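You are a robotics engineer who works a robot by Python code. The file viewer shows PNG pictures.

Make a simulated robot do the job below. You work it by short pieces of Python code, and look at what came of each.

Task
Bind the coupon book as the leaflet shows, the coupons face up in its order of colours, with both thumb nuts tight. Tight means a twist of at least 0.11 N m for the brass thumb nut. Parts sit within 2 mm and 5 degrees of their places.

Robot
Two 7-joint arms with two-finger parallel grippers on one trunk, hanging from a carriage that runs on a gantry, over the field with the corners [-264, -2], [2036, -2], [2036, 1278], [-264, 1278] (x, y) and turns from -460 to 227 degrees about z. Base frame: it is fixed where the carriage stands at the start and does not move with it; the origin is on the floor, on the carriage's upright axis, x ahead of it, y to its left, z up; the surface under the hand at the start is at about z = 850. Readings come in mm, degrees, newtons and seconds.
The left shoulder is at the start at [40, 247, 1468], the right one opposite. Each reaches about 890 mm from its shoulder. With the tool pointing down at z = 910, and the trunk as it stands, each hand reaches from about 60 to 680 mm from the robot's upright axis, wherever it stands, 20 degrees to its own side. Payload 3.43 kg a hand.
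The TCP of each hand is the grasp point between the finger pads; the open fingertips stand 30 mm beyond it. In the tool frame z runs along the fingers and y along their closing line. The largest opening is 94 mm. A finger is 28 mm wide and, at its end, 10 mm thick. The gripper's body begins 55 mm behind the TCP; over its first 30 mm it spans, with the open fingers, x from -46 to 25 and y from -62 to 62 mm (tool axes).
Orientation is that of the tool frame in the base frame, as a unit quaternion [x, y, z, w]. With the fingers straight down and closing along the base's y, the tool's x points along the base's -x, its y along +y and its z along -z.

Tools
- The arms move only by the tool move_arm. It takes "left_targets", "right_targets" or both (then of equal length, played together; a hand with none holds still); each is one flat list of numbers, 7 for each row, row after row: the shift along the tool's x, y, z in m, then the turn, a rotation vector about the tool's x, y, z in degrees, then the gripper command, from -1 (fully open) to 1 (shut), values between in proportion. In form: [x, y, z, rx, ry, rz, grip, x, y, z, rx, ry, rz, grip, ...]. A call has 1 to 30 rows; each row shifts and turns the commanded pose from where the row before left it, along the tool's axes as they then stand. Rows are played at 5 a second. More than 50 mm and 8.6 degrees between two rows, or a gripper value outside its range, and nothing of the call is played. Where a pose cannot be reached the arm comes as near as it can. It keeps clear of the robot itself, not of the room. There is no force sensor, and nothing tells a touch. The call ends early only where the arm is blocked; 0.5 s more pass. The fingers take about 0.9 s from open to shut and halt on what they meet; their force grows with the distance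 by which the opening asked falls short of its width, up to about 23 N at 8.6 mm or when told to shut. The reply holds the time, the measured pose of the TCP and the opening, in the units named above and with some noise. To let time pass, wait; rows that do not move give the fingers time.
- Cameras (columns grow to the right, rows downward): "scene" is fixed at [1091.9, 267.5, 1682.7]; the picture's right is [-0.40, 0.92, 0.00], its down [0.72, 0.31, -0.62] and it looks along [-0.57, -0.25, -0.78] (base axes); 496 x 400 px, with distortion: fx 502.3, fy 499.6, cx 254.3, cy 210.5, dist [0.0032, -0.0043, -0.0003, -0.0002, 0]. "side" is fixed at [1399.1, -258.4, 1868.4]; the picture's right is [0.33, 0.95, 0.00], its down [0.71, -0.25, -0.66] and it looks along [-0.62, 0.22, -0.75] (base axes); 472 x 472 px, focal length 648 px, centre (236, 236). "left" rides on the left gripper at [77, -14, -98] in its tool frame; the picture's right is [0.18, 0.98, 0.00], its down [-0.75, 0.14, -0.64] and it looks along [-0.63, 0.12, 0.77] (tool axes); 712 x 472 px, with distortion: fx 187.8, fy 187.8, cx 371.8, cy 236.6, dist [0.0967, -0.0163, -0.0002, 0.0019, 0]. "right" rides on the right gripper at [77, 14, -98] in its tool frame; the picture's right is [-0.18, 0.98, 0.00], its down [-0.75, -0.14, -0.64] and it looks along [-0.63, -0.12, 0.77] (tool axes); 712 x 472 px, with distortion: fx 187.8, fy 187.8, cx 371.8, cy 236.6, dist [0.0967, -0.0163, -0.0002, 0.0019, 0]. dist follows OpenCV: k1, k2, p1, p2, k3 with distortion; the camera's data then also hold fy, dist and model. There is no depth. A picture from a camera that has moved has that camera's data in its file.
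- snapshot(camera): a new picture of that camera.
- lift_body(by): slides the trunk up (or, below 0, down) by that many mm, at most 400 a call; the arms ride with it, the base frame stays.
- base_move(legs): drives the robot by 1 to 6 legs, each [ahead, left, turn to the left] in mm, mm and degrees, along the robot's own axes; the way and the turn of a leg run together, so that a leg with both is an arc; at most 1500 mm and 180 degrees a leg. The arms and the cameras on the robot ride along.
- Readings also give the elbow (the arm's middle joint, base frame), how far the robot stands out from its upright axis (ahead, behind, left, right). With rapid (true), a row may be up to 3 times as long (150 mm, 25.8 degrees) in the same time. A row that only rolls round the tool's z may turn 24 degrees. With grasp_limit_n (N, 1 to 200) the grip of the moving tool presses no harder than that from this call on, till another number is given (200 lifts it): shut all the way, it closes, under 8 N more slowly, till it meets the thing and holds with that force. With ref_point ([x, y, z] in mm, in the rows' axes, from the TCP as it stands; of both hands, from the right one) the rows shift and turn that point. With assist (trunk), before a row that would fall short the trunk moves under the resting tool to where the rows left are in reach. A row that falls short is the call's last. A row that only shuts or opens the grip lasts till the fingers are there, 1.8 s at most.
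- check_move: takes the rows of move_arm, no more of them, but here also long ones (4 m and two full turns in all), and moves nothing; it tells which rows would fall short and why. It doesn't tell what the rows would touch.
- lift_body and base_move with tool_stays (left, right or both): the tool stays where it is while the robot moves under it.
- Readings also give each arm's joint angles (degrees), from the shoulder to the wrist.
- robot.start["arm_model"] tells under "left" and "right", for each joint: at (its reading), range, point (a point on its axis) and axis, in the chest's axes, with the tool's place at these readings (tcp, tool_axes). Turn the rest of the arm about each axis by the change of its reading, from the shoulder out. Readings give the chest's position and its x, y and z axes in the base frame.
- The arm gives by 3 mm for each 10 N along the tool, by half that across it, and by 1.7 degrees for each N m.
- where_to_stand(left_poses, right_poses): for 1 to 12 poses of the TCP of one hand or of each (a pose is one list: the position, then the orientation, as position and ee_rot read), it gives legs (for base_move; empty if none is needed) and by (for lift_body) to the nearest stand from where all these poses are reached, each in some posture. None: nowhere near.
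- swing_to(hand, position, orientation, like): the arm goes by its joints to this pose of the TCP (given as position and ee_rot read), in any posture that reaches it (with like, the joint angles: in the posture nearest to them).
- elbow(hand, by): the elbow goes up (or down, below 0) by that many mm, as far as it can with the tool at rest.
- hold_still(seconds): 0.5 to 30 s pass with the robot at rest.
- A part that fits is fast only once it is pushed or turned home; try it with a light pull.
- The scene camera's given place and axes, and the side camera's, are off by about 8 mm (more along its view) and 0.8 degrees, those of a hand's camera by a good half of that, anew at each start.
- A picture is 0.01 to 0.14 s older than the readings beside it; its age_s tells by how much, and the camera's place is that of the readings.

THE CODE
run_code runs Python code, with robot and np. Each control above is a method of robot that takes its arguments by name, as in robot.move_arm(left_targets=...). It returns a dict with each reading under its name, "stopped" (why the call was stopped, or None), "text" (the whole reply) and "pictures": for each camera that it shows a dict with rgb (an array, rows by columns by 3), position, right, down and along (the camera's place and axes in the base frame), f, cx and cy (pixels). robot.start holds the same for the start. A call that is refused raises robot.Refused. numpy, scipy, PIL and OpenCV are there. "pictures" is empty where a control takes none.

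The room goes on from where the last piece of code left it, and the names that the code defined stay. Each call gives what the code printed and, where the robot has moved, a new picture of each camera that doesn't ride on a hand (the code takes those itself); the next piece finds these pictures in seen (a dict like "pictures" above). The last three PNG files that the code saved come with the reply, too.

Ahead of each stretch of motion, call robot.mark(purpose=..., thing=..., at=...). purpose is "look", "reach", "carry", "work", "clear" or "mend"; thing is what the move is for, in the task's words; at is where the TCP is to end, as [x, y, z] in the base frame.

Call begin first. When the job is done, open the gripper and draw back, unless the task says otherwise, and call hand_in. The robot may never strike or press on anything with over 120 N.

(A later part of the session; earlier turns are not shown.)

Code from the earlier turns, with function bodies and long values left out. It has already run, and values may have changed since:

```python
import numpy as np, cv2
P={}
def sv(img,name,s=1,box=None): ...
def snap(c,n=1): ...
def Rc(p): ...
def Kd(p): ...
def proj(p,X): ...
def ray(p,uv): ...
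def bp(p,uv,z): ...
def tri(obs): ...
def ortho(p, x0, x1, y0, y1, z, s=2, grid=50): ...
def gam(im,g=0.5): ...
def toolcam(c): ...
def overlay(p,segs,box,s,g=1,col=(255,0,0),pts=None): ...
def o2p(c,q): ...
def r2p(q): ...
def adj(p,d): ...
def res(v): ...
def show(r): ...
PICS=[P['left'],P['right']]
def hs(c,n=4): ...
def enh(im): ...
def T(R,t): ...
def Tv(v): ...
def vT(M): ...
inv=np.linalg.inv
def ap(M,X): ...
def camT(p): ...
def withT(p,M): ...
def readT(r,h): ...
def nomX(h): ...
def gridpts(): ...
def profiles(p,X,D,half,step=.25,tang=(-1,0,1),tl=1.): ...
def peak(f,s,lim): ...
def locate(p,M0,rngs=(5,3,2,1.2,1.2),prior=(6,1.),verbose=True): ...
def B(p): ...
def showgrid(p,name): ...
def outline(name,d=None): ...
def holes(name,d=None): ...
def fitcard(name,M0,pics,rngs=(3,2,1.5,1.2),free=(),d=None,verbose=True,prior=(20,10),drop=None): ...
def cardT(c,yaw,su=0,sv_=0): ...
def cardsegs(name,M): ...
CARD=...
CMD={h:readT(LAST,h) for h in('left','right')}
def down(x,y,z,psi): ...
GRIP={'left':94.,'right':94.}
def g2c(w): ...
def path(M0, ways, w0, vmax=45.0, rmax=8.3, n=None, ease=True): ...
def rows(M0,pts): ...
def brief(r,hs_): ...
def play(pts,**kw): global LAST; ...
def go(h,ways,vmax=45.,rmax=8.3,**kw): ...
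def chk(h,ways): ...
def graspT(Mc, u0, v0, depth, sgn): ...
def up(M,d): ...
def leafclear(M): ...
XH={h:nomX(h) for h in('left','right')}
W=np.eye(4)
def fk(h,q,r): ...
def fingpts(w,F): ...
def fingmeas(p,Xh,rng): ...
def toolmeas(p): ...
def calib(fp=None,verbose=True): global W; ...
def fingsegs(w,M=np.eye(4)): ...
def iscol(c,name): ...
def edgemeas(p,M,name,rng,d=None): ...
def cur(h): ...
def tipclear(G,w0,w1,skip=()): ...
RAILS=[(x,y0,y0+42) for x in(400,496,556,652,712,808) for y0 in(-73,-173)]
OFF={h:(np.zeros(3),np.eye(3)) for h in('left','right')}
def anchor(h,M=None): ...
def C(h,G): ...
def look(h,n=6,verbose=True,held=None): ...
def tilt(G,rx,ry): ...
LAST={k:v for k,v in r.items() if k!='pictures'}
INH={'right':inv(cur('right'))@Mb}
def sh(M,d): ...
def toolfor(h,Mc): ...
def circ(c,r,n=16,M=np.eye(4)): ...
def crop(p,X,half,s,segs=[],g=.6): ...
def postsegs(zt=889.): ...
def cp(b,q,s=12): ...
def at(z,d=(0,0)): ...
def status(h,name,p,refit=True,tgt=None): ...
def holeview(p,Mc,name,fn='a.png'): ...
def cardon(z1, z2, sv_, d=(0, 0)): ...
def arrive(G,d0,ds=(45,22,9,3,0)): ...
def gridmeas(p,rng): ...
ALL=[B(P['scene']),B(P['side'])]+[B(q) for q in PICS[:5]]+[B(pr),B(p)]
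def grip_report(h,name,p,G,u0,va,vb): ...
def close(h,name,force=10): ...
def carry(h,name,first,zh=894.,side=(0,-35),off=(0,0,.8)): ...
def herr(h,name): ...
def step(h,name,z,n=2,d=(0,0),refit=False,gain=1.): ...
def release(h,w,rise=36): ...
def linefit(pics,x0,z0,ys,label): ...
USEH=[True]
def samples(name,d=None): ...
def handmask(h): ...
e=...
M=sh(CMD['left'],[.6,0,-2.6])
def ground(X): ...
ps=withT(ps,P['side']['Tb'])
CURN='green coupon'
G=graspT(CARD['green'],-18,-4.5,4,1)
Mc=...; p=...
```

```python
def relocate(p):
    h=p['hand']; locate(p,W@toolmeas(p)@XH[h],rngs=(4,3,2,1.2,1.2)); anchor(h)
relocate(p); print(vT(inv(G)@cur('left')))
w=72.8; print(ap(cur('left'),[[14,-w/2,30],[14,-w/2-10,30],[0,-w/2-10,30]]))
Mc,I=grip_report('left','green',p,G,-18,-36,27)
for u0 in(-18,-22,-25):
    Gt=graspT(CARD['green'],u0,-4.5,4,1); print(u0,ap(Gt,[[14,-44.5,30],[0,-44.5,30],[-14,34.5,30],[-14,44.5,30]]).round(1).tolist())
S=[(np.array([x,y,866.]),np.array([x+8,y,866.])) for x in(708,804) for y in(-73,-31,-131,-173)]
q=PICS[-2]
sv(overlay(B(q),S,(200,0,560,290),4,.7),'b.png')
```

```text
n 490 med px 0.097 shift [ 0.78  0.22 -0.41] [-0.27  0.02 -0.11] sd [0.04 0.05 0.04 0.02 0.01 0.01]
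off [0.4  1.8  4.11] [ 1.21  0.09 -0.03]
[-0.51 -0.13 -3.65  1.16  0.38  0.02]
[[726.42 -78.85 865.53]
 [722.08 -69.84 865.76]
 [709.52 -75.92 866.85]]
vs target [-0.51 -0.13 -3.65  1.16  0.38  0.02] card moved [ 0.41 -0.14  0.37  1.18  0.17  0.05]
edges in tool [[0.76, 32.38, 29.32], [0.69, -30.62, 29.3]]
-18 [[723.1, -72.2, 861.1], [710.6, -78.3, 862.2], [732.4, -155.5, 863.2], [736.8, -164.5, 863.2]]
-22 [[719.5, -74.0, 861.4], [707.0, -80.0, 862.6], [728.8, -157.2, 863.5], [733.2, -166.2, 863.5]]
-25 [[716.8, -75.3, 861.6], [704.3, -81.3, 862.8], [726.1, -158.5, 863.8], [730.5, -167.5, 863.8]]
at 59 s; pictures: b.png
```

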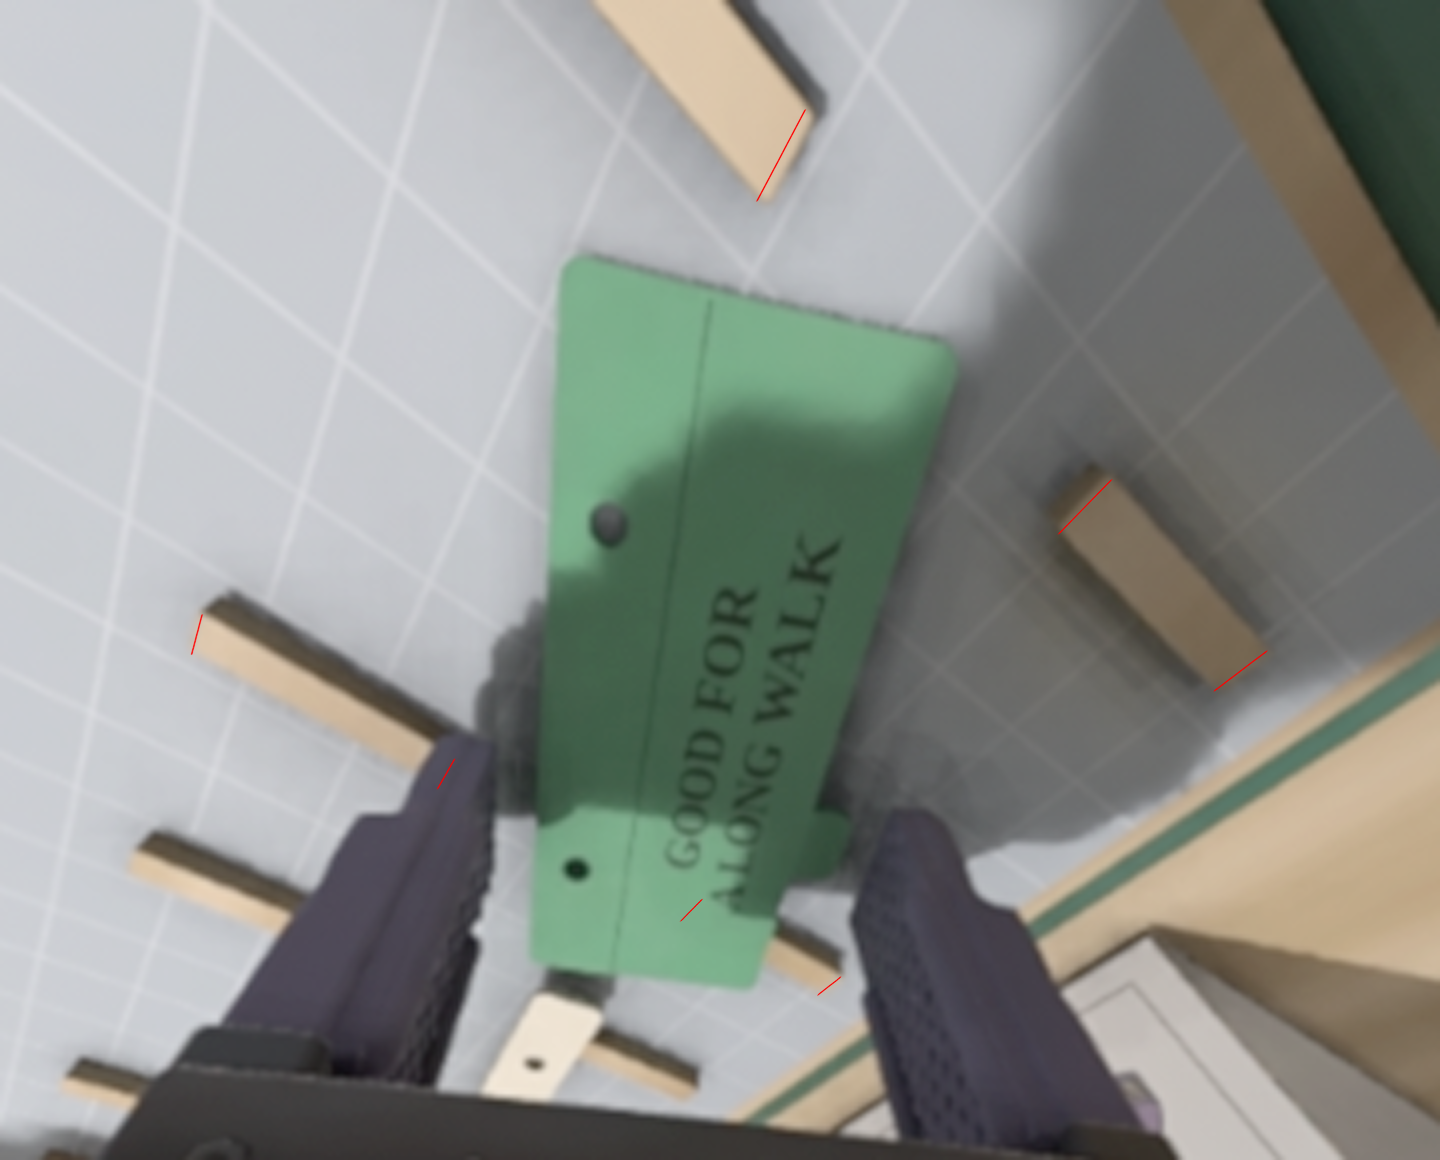

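```python
OFF['left']=(np.array([.6,1.6,.3]),np.eye(3))
G=graspT(CARD['green'],-19,-5.7,4,1)
robot.mark(purpose='mend',thing=CURN,at=G[:3,3].tolist())
r=play({'left':[(C('left',up(graspT(CARD['green'],-18,-4.5,4,1),5)),71),(C('left',up(G,5)),68),(C('left',up(G,2.5)),68),(C('left',up(G,-.3)),68)]})
def look(h,n=6,verbose=True,held=None):
    p=hs(h,n); M0=T(OFF[h][1]@CMD[h][:3,:3],CMD[h][:3,3]+OFF[h][0])@XH[h]; p['cmd']=CMD[h].copy(); p['held']=held
    M1=W@toolmeas(p)@XH[h]; e=vT(inv(M0)@M1)
    if np.linalg.norm(e[:3])>2.5 or np.linalg.norm(e[3:])>.5: M0=M1
    locate(p,M0,rngs=(4,3,2,1.2,1.2),verbose=verbose); X,uv,nn=p['gm']; med=np.median(np.abs(((proj(B(p),X)-uv)*nn).sum(1)))
    if med>.2: print('BAD LOCATE',med)
    anchor(h); return p
p=look('left'); Mc,I=grip_report('left','green',p,G,-18,-36,27)
```

```text
left pos [733.1, -120.7, 891.3] err(tool) [ 1.57  1.01  0.06 -0.02  0.16  0.03] w 68.2 q [20.2, -2.9, -11.5, 61.7, -26.6, -78.2, -28.0]
t 60.4 stopped None chest [610.9, 397.8, 1468.0] []
n 481 med px 0.096 shift [ 0.91 -1.77 -0.19] [-0.1  -0.06 -0.15] sd [0.04 0.05 0.04 0.02 0.01 0.01]
off [ 1.3  -0.15  0.26] [0.07 0.17 0.07]
vs target [-0.12  1.88  0.35  0.13 -0.12 -0.08] card moved [ 0.47 -0.68  0.43  1.22  0.18  0.15]
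edges in tool [[1.71, 29.2, 25.86], [1.63, -33.79, 24.66]]
at 60 s; pictures: scene, side
```

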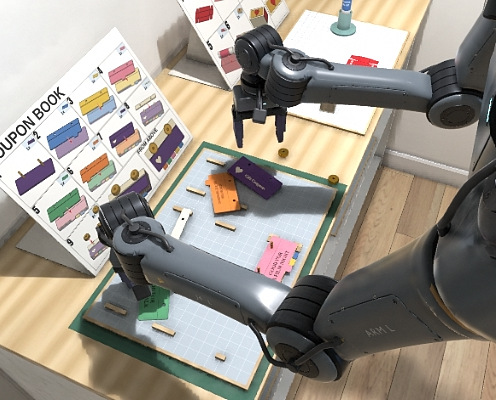

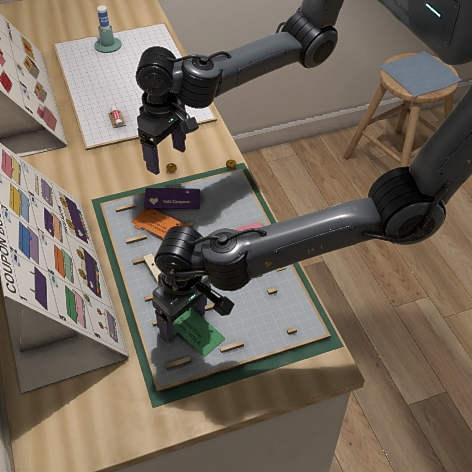

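```python
CARD['green']=Mc@Tv([0,-2,0,0,0,0])
robot.mark(purpose='reach',thing=CURN,at=G[:3,3].tolist())
w=close('left','green'); assert 61<w<64
robot.mark(purpose='carry',thing=CURN,at=toolfor('left',at(870))[:3,3].tolist())
p=carry('left','green',[[0,0,8],[-3,6,36]],side=(18,-28),off=(1.,.6,0))
Mc=status('left','green',p); INH['left']=inv(cur('left'))@Mc; holeview(p,Mc,'green')
sv(overlay(B(p),cardsegs('green',Mc),(200,0,560,290),3,.7),'b.png')
```

```text
left pos [733.2, -120.7, 891.2] err(tool) [ 1.67  1.05  0.15 -0.02  0.16  0.03] w 62.8 q [20.2, -2.9, -11.5, 61.7, -26.6, -78.2, -28.0]
t 61.2 stopped None chest [610.9, 397.8, 1468.0] []
n 480 med px 0.095 shift [ 0.02  0.04 -0.01] [-0.01  0.   -0.  ] sd [0.04 0.05 0.04 0.02 0.01 0.01]
off [ 1.32 -0.12  0.26] [0.06 0.17 0.07]
green c [ 746.62 -108.45  865.01] yaw 27.08 slope u,v [-4.97  0.84] n [144] med 0.64 sd [0.02 0.04 0.08 0.27 0.09 0.04] {}
in hand [  20.17   -4.66   25.12 -179.54    1.84   -0.03]
rows 25 lowest near posts 891.0 leaflet 59
left pos [626.2, 78.4, 919.3] err(tool) [-1.59  0.22 -0.16 -0.12 -0.25  0.12] w 62.5 q [2.2, 1.1, -53.1, 91.0, 54.3, -93.2, 85.5]
t 66.5 stopped None chest [610.8, 397.8, 1468.0] []
n 449 med px 0.073 shift [-1.47  0.57 -0.24] [-0.43 -0.14  0.09] sd [0.06 0.07 0.08 0.02 0.02 0.02]
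off [0.3  0.98 0.35] [ 0.02 -0.43 -0.16]
slip [-0.62  0.09 -0.64 -0.81 -0.22 -0.05]
holes-posts [[0.04, 0.47], [-0.01, 0.25]] z [893.18 893.41] slope [-0.21 -0.84]
at 67 s; pictures: scene, side, a.png, b.png
```

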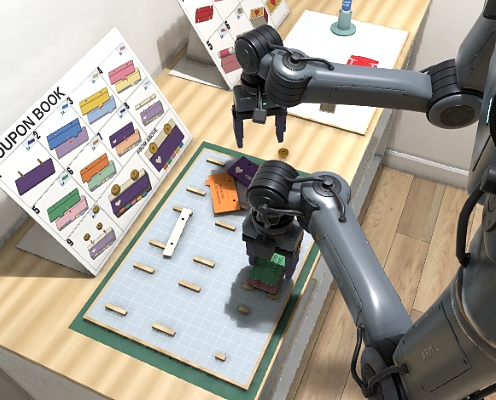

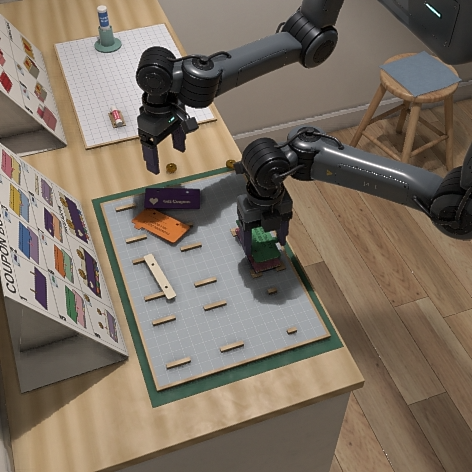

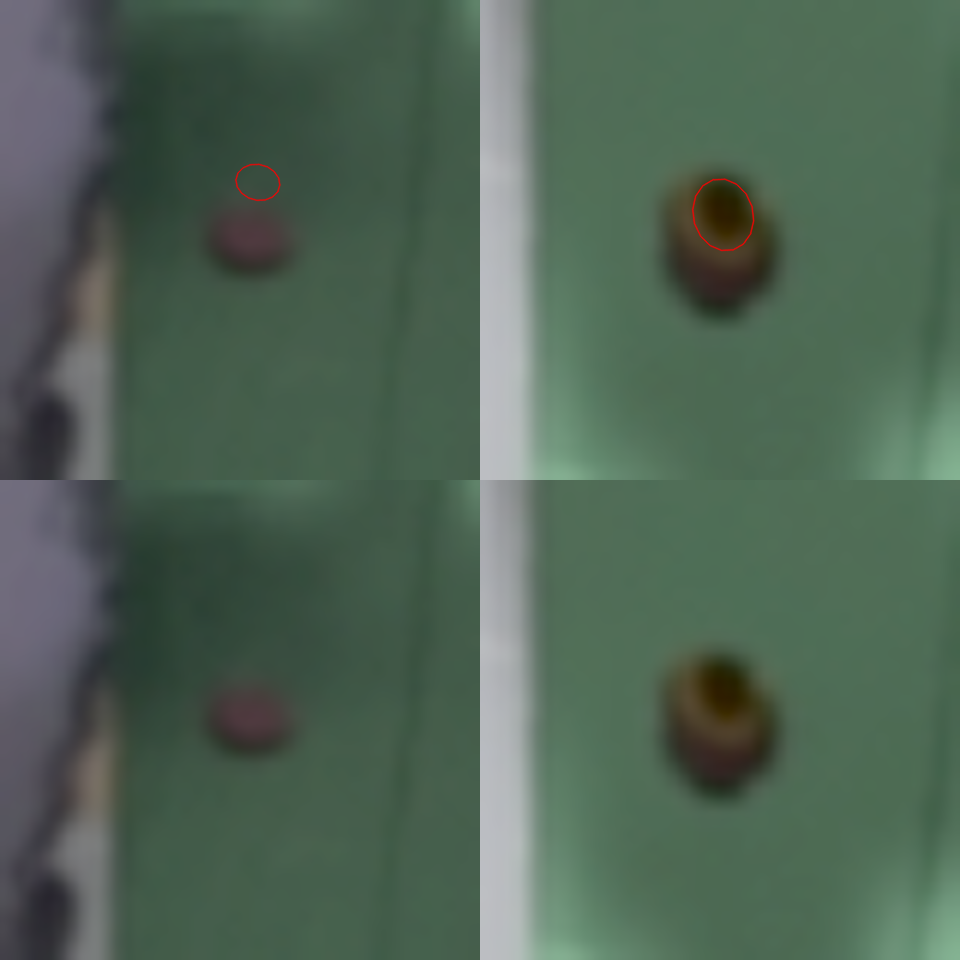

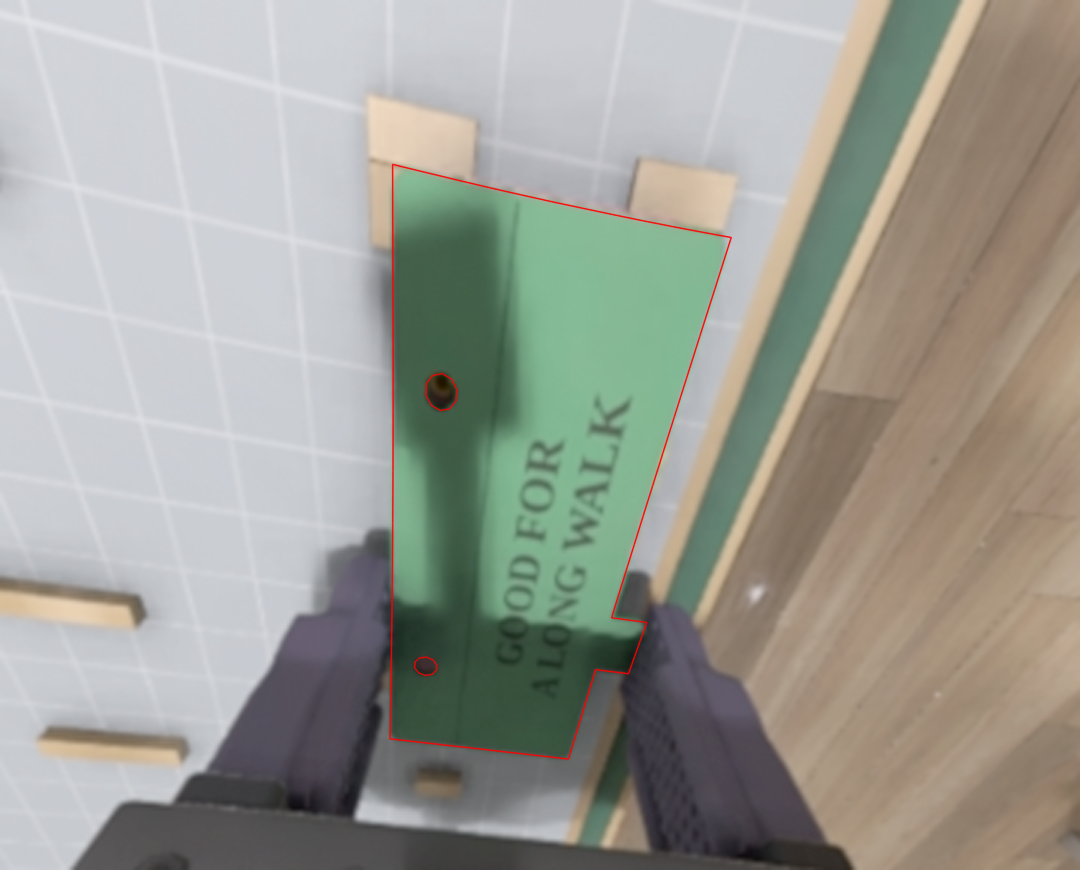

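```python
p,e=step('left','green',889.8,2,gain=.7)
if e<.85: p,e=step('left','green',878.6,4,refit=True,gain=.7)
holeview(p,cur('left')@INH['left'],'green')
```

```text
left pos [626.2, 78.2, 916.1] err(tool) [-1.6   0.27 -0.45 -0.24 -0.25  0.12] w 62.5 q [1.6, 0.5, -52.1, 90.3, 53.9, -92.3, 84.9]
t 67.2 stopped None chest [610.8, 397.8, 1468.0] []
off [ 1.25  0.29 -0.29] [ 0.08 -0.47 -0.14]
holes-posts [[1.0, -0.47], [0.95, -0.66]] z [888.99 889.26] slope [-0.24 -0.9 ]
at 67 s; pictures: scene, side, a.png
```

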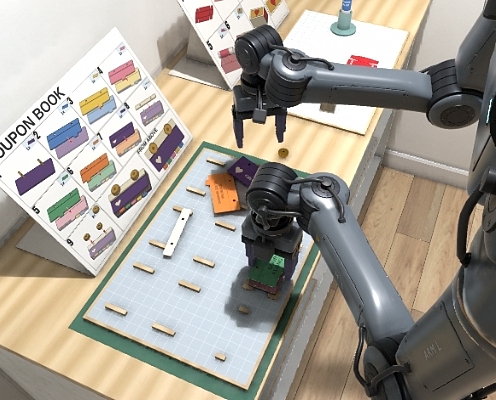

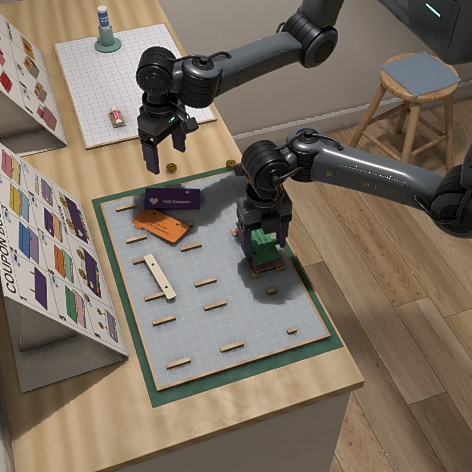

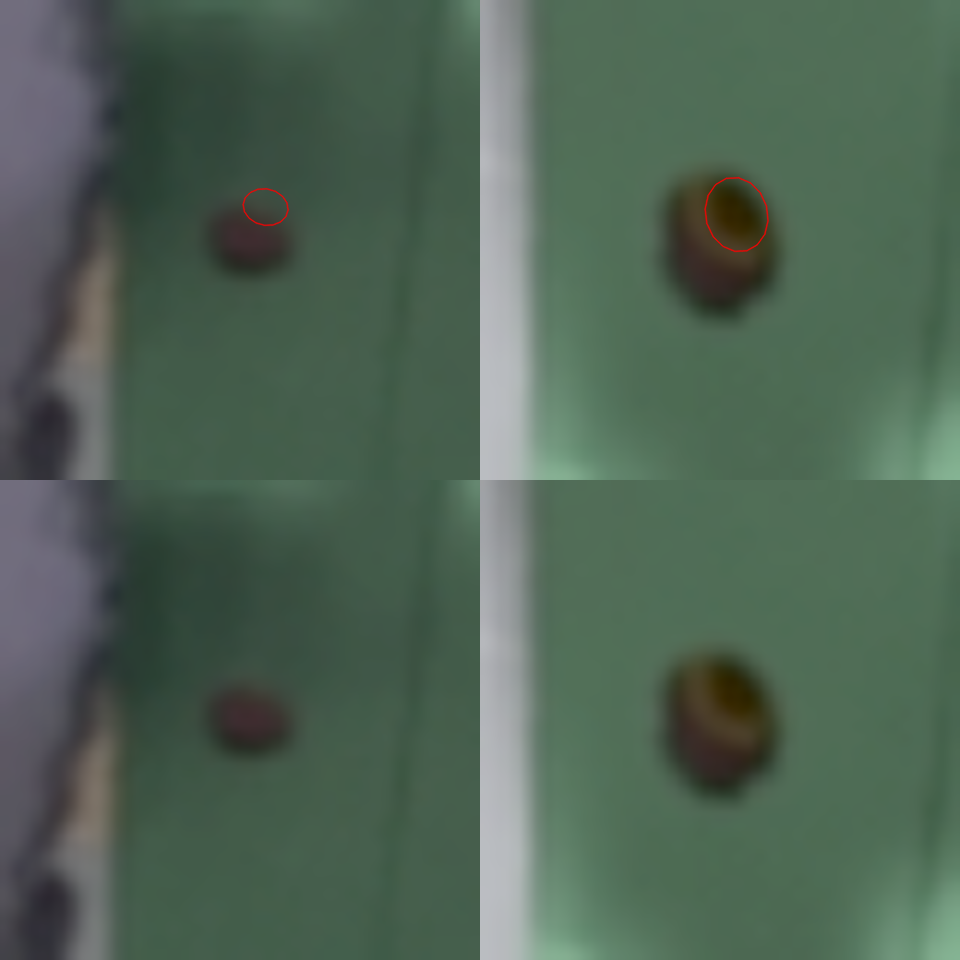

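```python
p,e=step('left','green',889.1,1,gain=.7)
if e<.85:
    p,e=step('left','green',878.6,4,refit=True,gain=.7)
    if e>.55: p,e=step('left','green',878.0,1,gain=.7)
holeview(p,cur('left')@INH['left'],'green')
```

```text
left pos [625.8, 79.8, 915.0] err(tool) [-1.85  1.48  0.63 -0.12 -0.25  0.12] w 62.5 q [1.6, 0.6, -52.4, 90.4, 54.0, -92.3, 85.1]
t 67.7 stopped None chest [610.9, 397.8, 1468.0] []
off [ 1.35  1.06 -0.03] [ 0.03 -0.44 -0.17]
holes-posts [[0.39, 0.71], [0.34, 0.48]] z [889.27 889.51] slope [-0.22 -0.85]
left pos [625.7, 78.6, 905.2] err(tool) [-2.03  0.7  -0.36 -0.12 -0.25  0.12] w 62.5 q [0.4, -0.8, -50.3, 88.6, 53.0, -90.0, 84.0]
t 69.0 stopped None chest [610.9, 397.8, 1468.0] []
off [1.32 1.09 1.06] [ 0.04 -0.43 -0.17]
holes-posts [[0.11, 0.32], [0.06, 0.09]] z [879.57 879.8 ] slope [-0.21 -0.85]
slip [ 0.01  0.09  0.3  -0.33 -0.25  0.06]
holes-posts [[0.12, 0.19], [0.07, 0.04]] z [879.9  879.86] slope [ 0.04 -1.19]
at 69 s; pictures: scene, side, a.png
```

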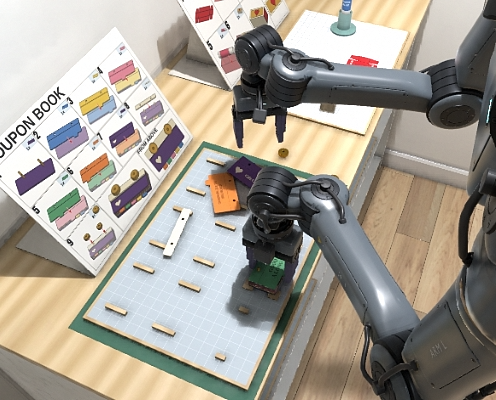

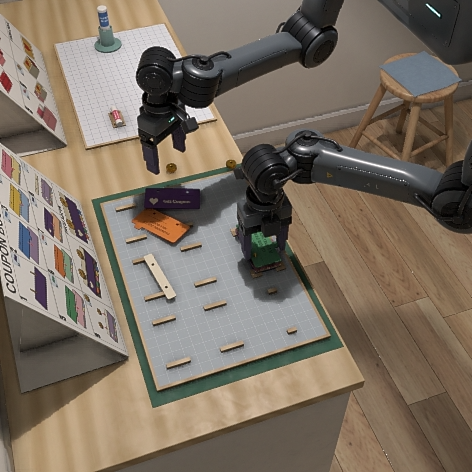

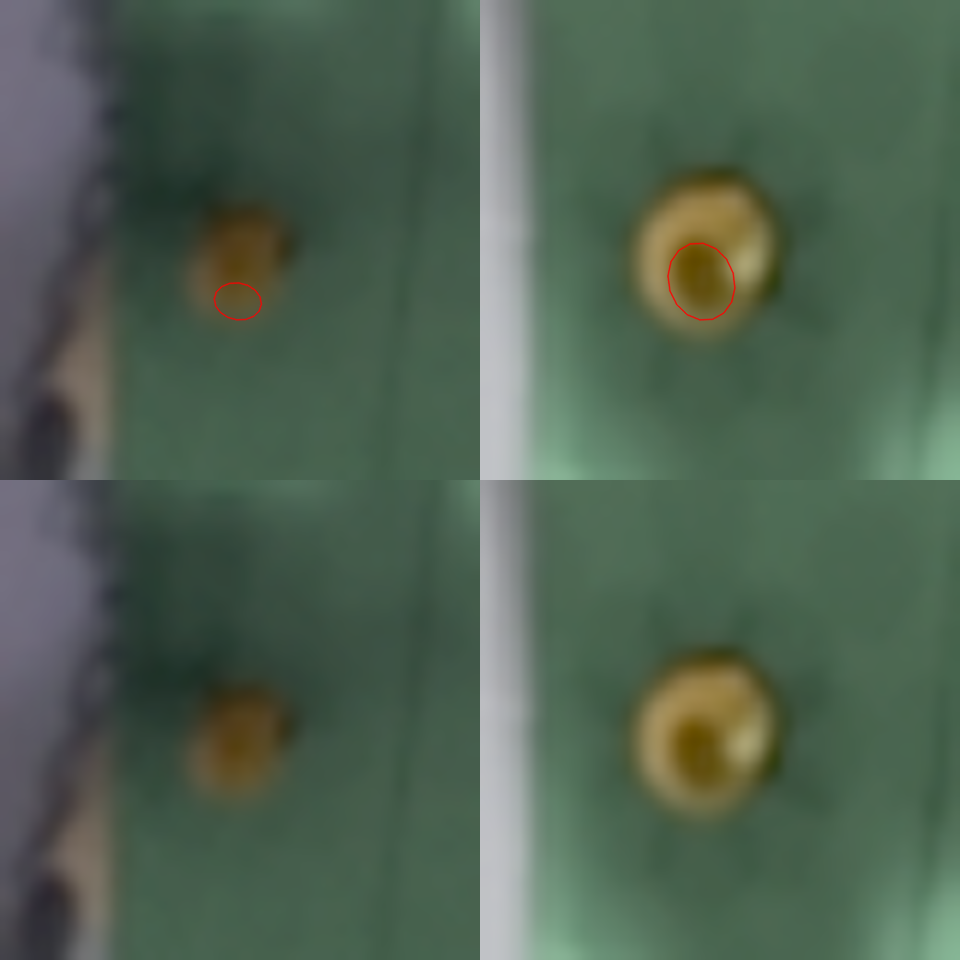

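```python
p,e=step('left','green',872.5,4,refit=True,gain=.5)
hz=ap(p['Mc'],holes('green'))[:,2]
if hz.max()<874.6:
    OFF['left']=(np.array([1,.8,.5]),np.eye(3))
    r=play({'left':release('left',72,42)[1:]})
    p=look('left',held='none'); USEH[0]=False
    Mc=fitcard('green',at(869.9),[B(p)],rngs=(3,2,1.2)); USEH[0]=True; print(ap(Mc,holes('green')))
    sv(overlay(B(p),cardsegs('green',Mc),(240,0,520,240),4,.7),'b.png')
    CARD['green']=at(869.9)
for u0 in(16,19,22,25): print(u0,tipclear(graspT(CARD['orange'],u0,0,4,1),64,54,('orange',)),ap(graspT(CARD['orange'],u0,0,4,1),[[14,-27,30],[14,-42,30],[-14,27,30],[-14,42,30]]).round(1).tolist())
```

```text
left pos [624.6, 78.2, 897.0] err(tool) [-0.98  0.37  0.65 -0.01 -0.25  0.12] w 62.5 q [-0.5, -2.1, -48.6, 87.1, 52.1, -88.0, 83.3]
t 70.1 stopped None chest [610.9, 397.8, 1468.1] []
off [0.77 0.16 0.53] [-0.08 -0.41 -0.11]
holes-posts [[-0.47, -0.82], [-0.53, -0.98]] z [871.92 872.13] slope [-0.18 -0.73]
slip [ 0.23  0.09  0.26 -0.37  0.23 -0.02]
holes-posts [[-0.71, -0.9], [-0.76, -1.09]] z [871.94 872.39] slope [-0.41 -1.1 ]
left pos [624.6, 80.0, 940.4] err(tool) [-0.94  2.18 -0.74  0.11 -0.25  0.35] w 71.4 q [5.8, 3.6, -58.3, 93.8, 59.5, -98.0, 85.5]
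t 71.6 stopped None chest [610.8, 397.9, 1468.3] []
n 522 med px 0.082 shift [-1.71  1.22  0.1 ] [-0.34 -0.35 -0.12] sd [0.06 0.09 0.07 0.02 0.02 0.02]
off [-0.03  1.33  1.06] [-0.29 -0.38 -0.14]
green c [604.77  74.46 869.37] yaw 179.73 slope u,v [-0.67 -1.25] n [131] med 0.81 sd [0.05 0.06 0.15 0.61 0.18 0.05] {}
[[636.69  56.32 869.34]
 [572.7   56.61 868.6 ]]
16 [(np.float64(3.5), 'ground'), (np.float64(2.8), 'ground')] [[486.5, -56.3, 864.4], [478.0, -44.0, 864.6], [494.3, -116.5, 861.0], [502.8, -128.9, 860.8]]
19 [(np.float64(3.8), 'ground'), (np.float64(3.1), 'ground')] [[489.0, -54.6, 864.7], [480.5, -42.3, 864.9], [496.8, -114.8, 861.3], [505.3, -127.2, 861.1]]
22 [(np.float64(4.1), 'ground'), (np.float64(3.4), 'ground')] [[491.5, -52.9, 865.0], [482.9, -40.6, 865.2], [499.2, -113.2, 861.6], [507.8, -125.5, 861.4]]
25 [(np.float64(-0.9), 'ground'), (np.float64(3.7), 'ground')] [[493.9, -51.2, 865.3], [485.4, -38.9, 865.5], [501.7, -111.5, 861.9], [510.2, -123.8, 861.7]]
at 72 s; pictures: scene, side, b.png
```

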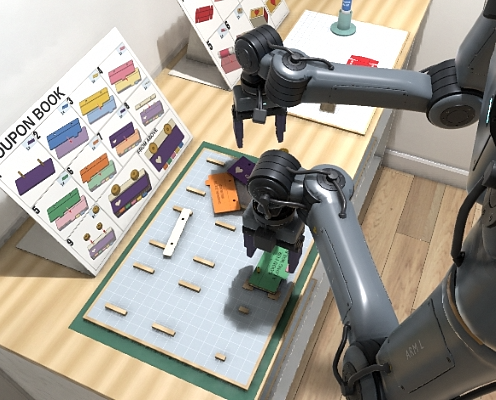

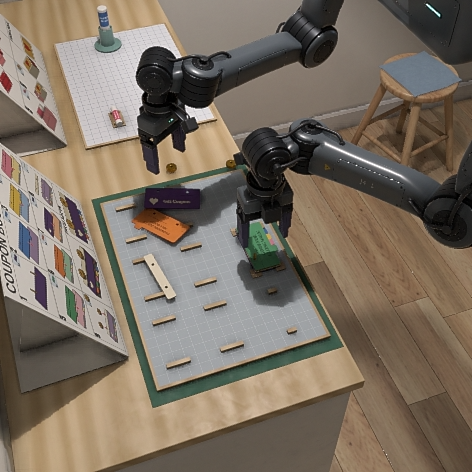

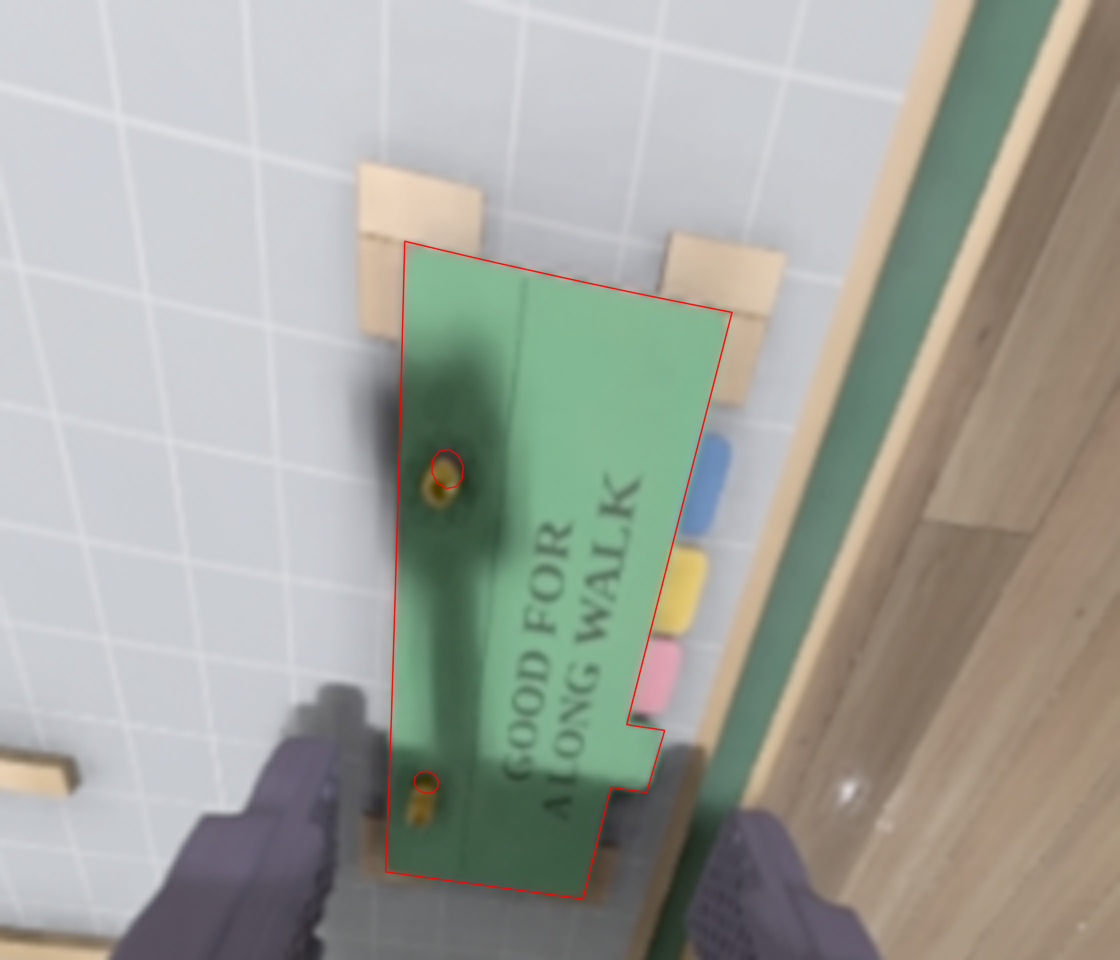

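```python
CARD['orange']=cardT([477.03,-95.72,865.1],34.58,5.85,.2)
G=graspT(CARD['orange'],18,0,4,1)
CURN='orange coupon'; robot.mark(purpose='reach',thing=CURN,at=G[:3,3].tolist())
OFF['right']=(np.array([.5,.5,.8]),np.eye(3))
WL=down(800,-40,985,188.9)
L=path(CMD['left'],[(sh(CMD['left'],[40,-10,20]),60),(WL,36)],GRIP['left'])
Rr=path(CMD['right'],[(C('right',M),64) for M in arrive(G,10,(38,18,8,3,0))],GRIP['right'],vmax=30)
print(len(L),len(Rr))
r=play({'left':L,'right':Rr})
p=look('right'); print('vs target',vT(inv(up(G,10))@cur('right')))
fitcard('orange',CARD['orange'],[B(p)],rngs=(2,1.2))
sv(overlay(B(p),cardsegs('orange',CARD['orange'])+fingsegs(LAST['right_grip_width'],cur('right')),(200,0,560,290),3,.7),'b.png')
```

```text
6 8
left pos [802.1, -39.8, 986.3] err(tool) [-2.11 -0.13 -1.3   0.34  0.03 -0.05] w 35.8 q [10.9, 9.3, -30.8, 94.2, 57.1, -106.0, 70.4]
right pos [489.9, -88.3, 900.4] err(tool) [ 1.1   0.95  1.66 -0.23  0.02  0.1 ] w 64.0 q [14.0, -10.1, -9.4, 70.0, 38.6, -87.1, 30.4]
t 73.8 stopped None chest [610.9, 397.7, 1468.4] []
n 396 med px 0.075 shift [-0.12 -0.22 -1.81] [0.2  0.14 0.1 ] sd [0.05 0.07 0.04 0.03 0.01 0.01]
off [ 0.85  0.16 -1.24] [-0.07 -0.25 -0.01]
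vs target [-0.12  0.49  2.04 -0.2   0.17 -0.01]
orange c [477.11 -95.34 864.99] yaw 34.34 slope u,v [4.87 0.49] n [131] med 0.44 sd [0.07 0.04 0.13 0.41 0.15 0.04] {}
at 74 s; pictures: scene, side, b.png
```

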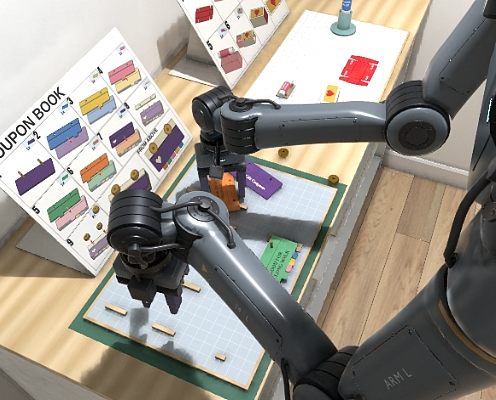

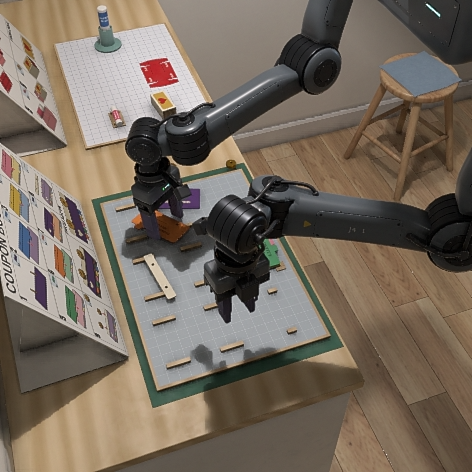

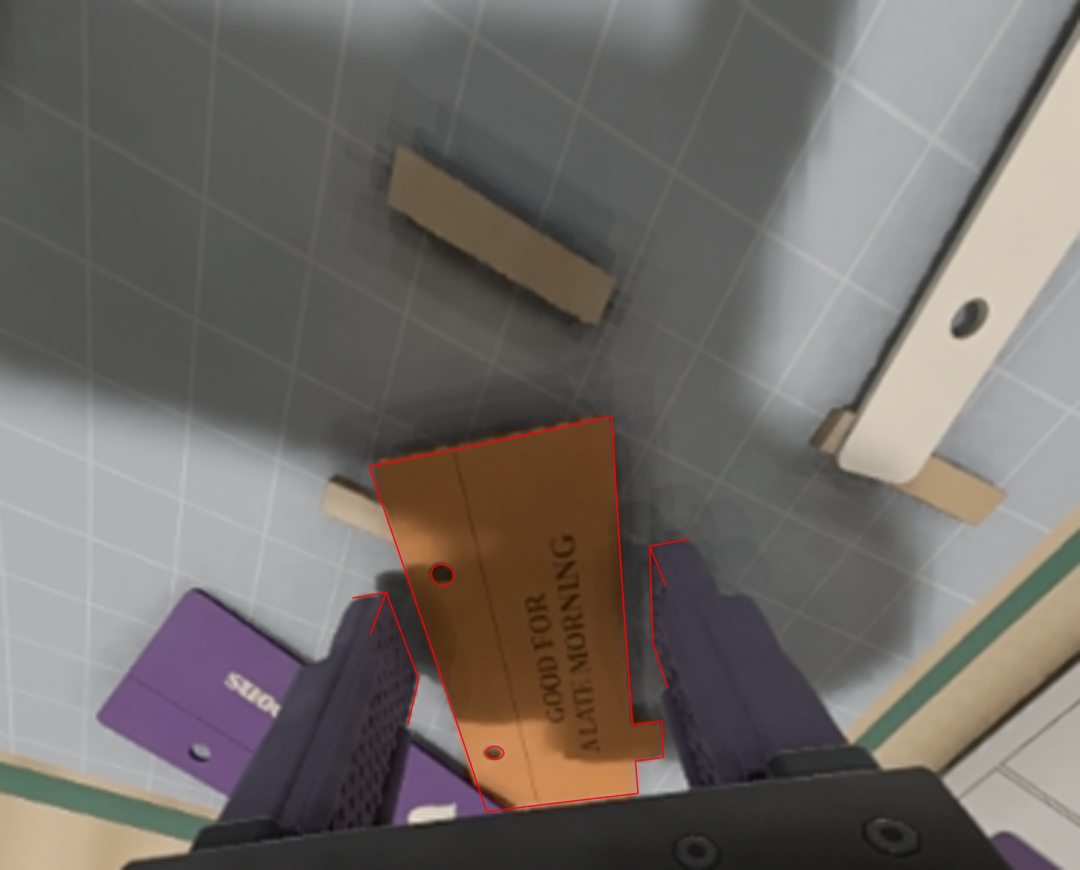

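```python
OFF['right']=(np.array([.8,.2,.3]),np.eye(3))
r=go('right',[(C('right',up(G,4.5)),62),(C('right',up(G,1.5)),62),(C('right',G),62)])
p=look('right'); Mc,I=grip_report('right','orange',p,G,18,-27,27)
```

```text
right pos [491.0, -87.7, 893.6] err(tool) [ 1.67  1.52 -0.94 -0.23  0.02  0.1 ] w 63.5 q [14.2, -10.7, -8.3, 68.4, 37.9, -85.5, 30.3]
t 74.9 stopped None chest [610.9, 397.8, 1468.4] []
n 394 med px 0.076 shift [-0.14 -0.3   0.19] [0.17 0.16 0.04] sd [0.04 0.06 0.04 0.03 0.01 0.01]
off [ 1.1  -0.29  0.29] [-0.07 -0.22  0.05]
vs target [-0.03  0.57  0.01 -0.18  0.14 -0.07] card moved [ 0.28  0.22 -0.07  0.56  0.87 -0.27]
edges in tool [[0.07, 26.2, 26.68], [0.4, -27.79, 25.98]]
at 75 s; pictures: scene, side
```

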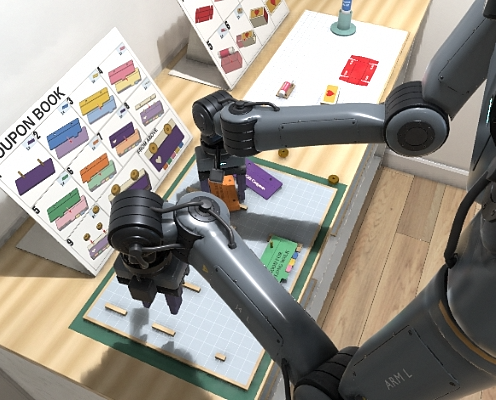

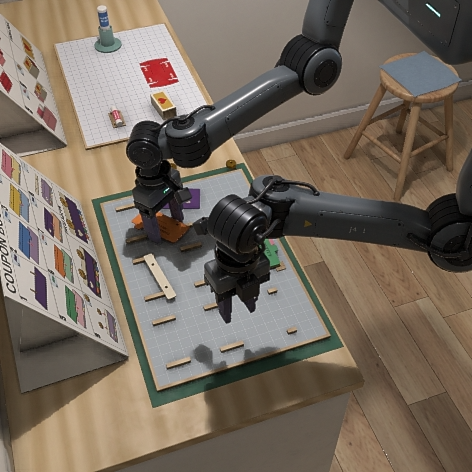

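```python
w=close('right','orange'); assert 52<w<55
robot.mark(purpose='carry',thing=CURN,at=toolfor('right',at(872))[:3,3].tolist())
p=carry('right','orange',[[0,0,3],[6,-3,4],[14,-5,5.5],[17,-3,16],[20,6,40]],side=(-15,-30),off=(.3,0,.3))
Mc=status('right','orange',p); INH['right']=inv(cur('right'))@Mc; holeview(p,Mc,'orange')
sv(overlay(B(p),cardsegs('orange',Mc),(200,0,560,290),3,.7),'b.png')
```

```text
right pos [490.9, -87.3, 893.5] err(tool) [ 1.81  1.14 -0.82 -0.12  0.06 -0.03] w 53.2 q [14.1, -10.7, -8.3, 68.5, 37.9, -85.5, 30.3]
t 75.9 stopped None chest [610.9, 397.8, 1468.4] []
n 393 med px 0.069 shift [-0.02  0.34 -0.05] [ 0.01 -0.03 -0.03] sd [0.04 0.06 0.04 0.02 0.01 0.01]
off [1.08 0.12 0.22] [-0.03 -0.22  0.06]
orange c [477.32 -95.78 865.05] yaw 34.15 slope u,v [4.76 0.63] n [118] med 0.45 sd [0.07 0.04 0.12 0.34 0.13 0.05] {}
in hand [ -18.06   -0.09   25.92 -179.45   -0.8    -1.96]
rows 27 lowest near posts 890.7 leaflet 91
right pos [589.9, 76.3, 918.4] err(tool) [-2.4   1.75  1.57  0.08  0.01 -0.14] w 53.2 q [-4.9, 2.8, -33.0, 97.7, -19.2, -93.3, -36.4]
t 81.8 stopped None chest [610.9, 397.8, 1468.3] []
n 505 med px 0.062 shift [ 0.51  1.51 -0.42] [ 0.1   0.02 -0.08] sd [0.05 0.08 0.07 0.02 0.02 0.01]
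off [ 0.64  1.57 -0.25] [-0.02  0.1   0.07]
slip [ 0.18 -0.21 -0.32  2.   -0.71  0.05]
holes-posts [[0.16, 1.73], [0.1, 1.87]] z [894.19 893.27] slope [0.82 2.02]
at 82 s; pictures: scene, side, a.png, b.png
```

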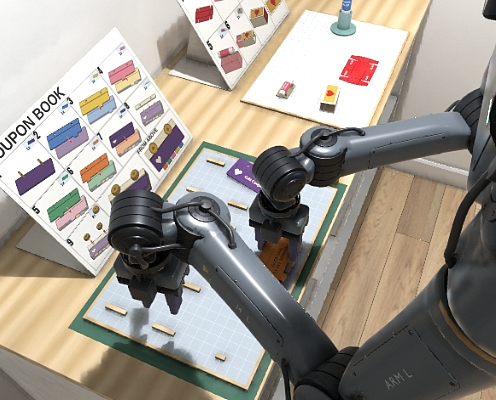

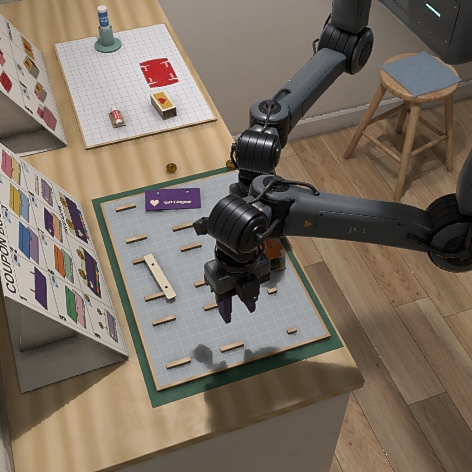

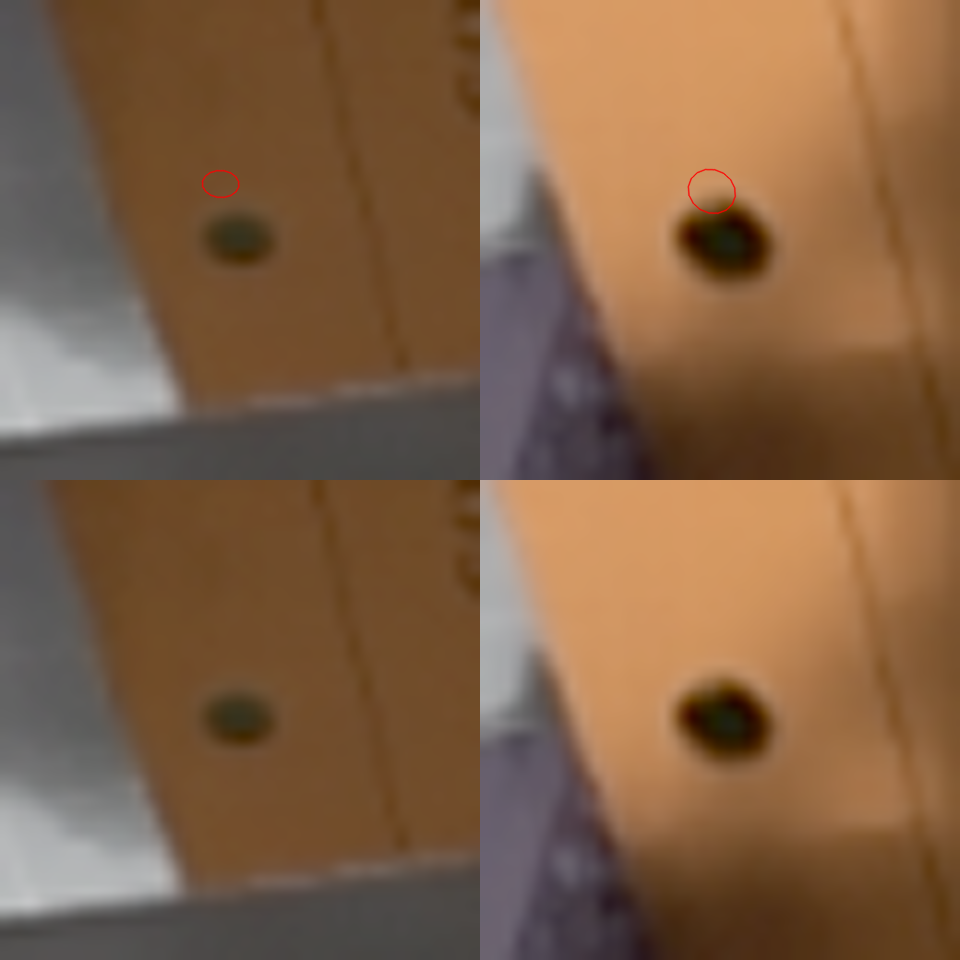

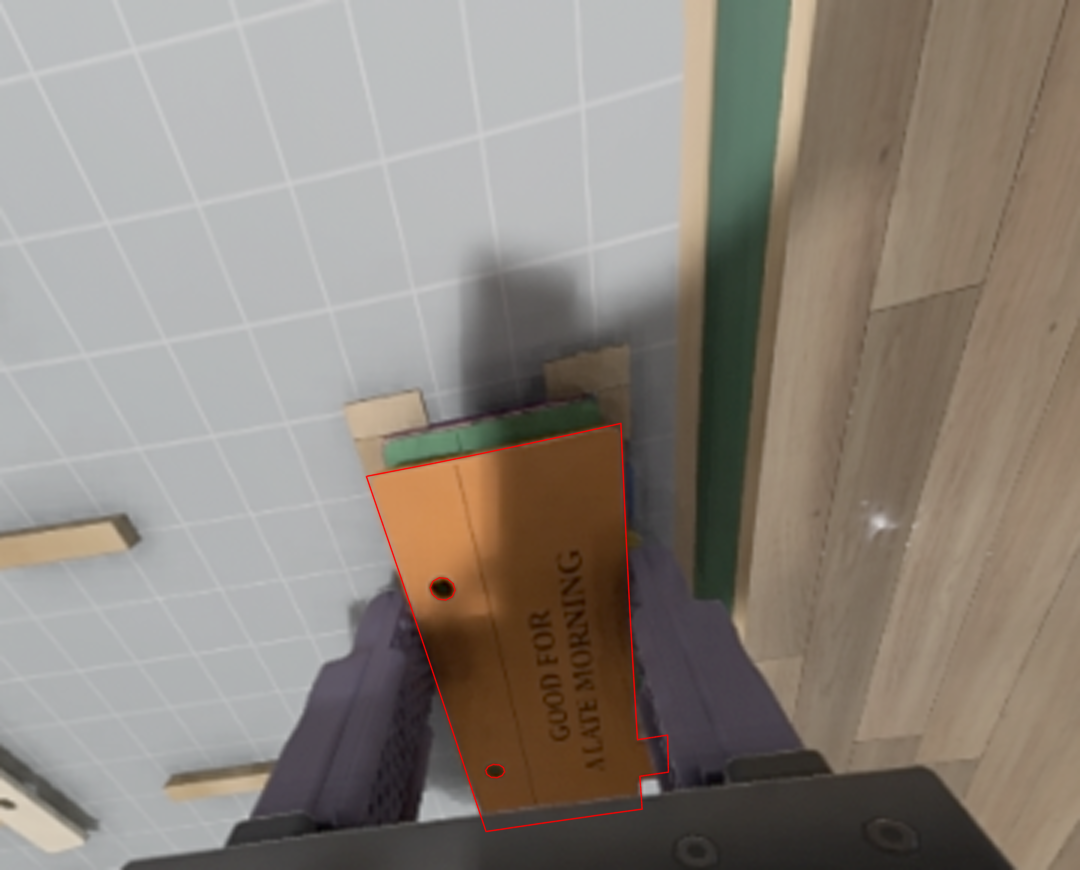

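```python
print(ap(INH['right'],[[18,-27,0],[18,27,0]]))
p,e=step('right','orange',890.2,2,gain=.65,refit=True); INH['right']=inv(cur('right'))@p['Mc']
holeview(p,cur('right')@INH['right'],'orange')
```

```text
[[ -0.12  27.23  27.61]
 [  0.34 -26.71  25.22]]
right pos [588.9, 74.5, 914.4] err(tool) [-1.5   1.12  2.05  0.08  0.01 -0.14] w 53.2 q [-4.5, 2.8, -33.2, 96.6, -19.1, -92.6, -36.3]
t 82.7 stopped None chest [610.9, 397.8, 1468.3] []
off [ 1.32  1.13 -1.44] [0.01 0.11 0.07]
holes-posts [[0.76, 0.13], [0.7, 0.26]] z [889.46 888.54] slope [0.83 1.99]
slip [ 0.02  0.06 -0.01 -0.33 -0.01 -0.04]
holes-posts [[0.73, 0.09], [0.67, 0.18]] z [889.36 888.43] slope [0.83 1.66]
at 83 s; pictures: scene, side, a.png
```

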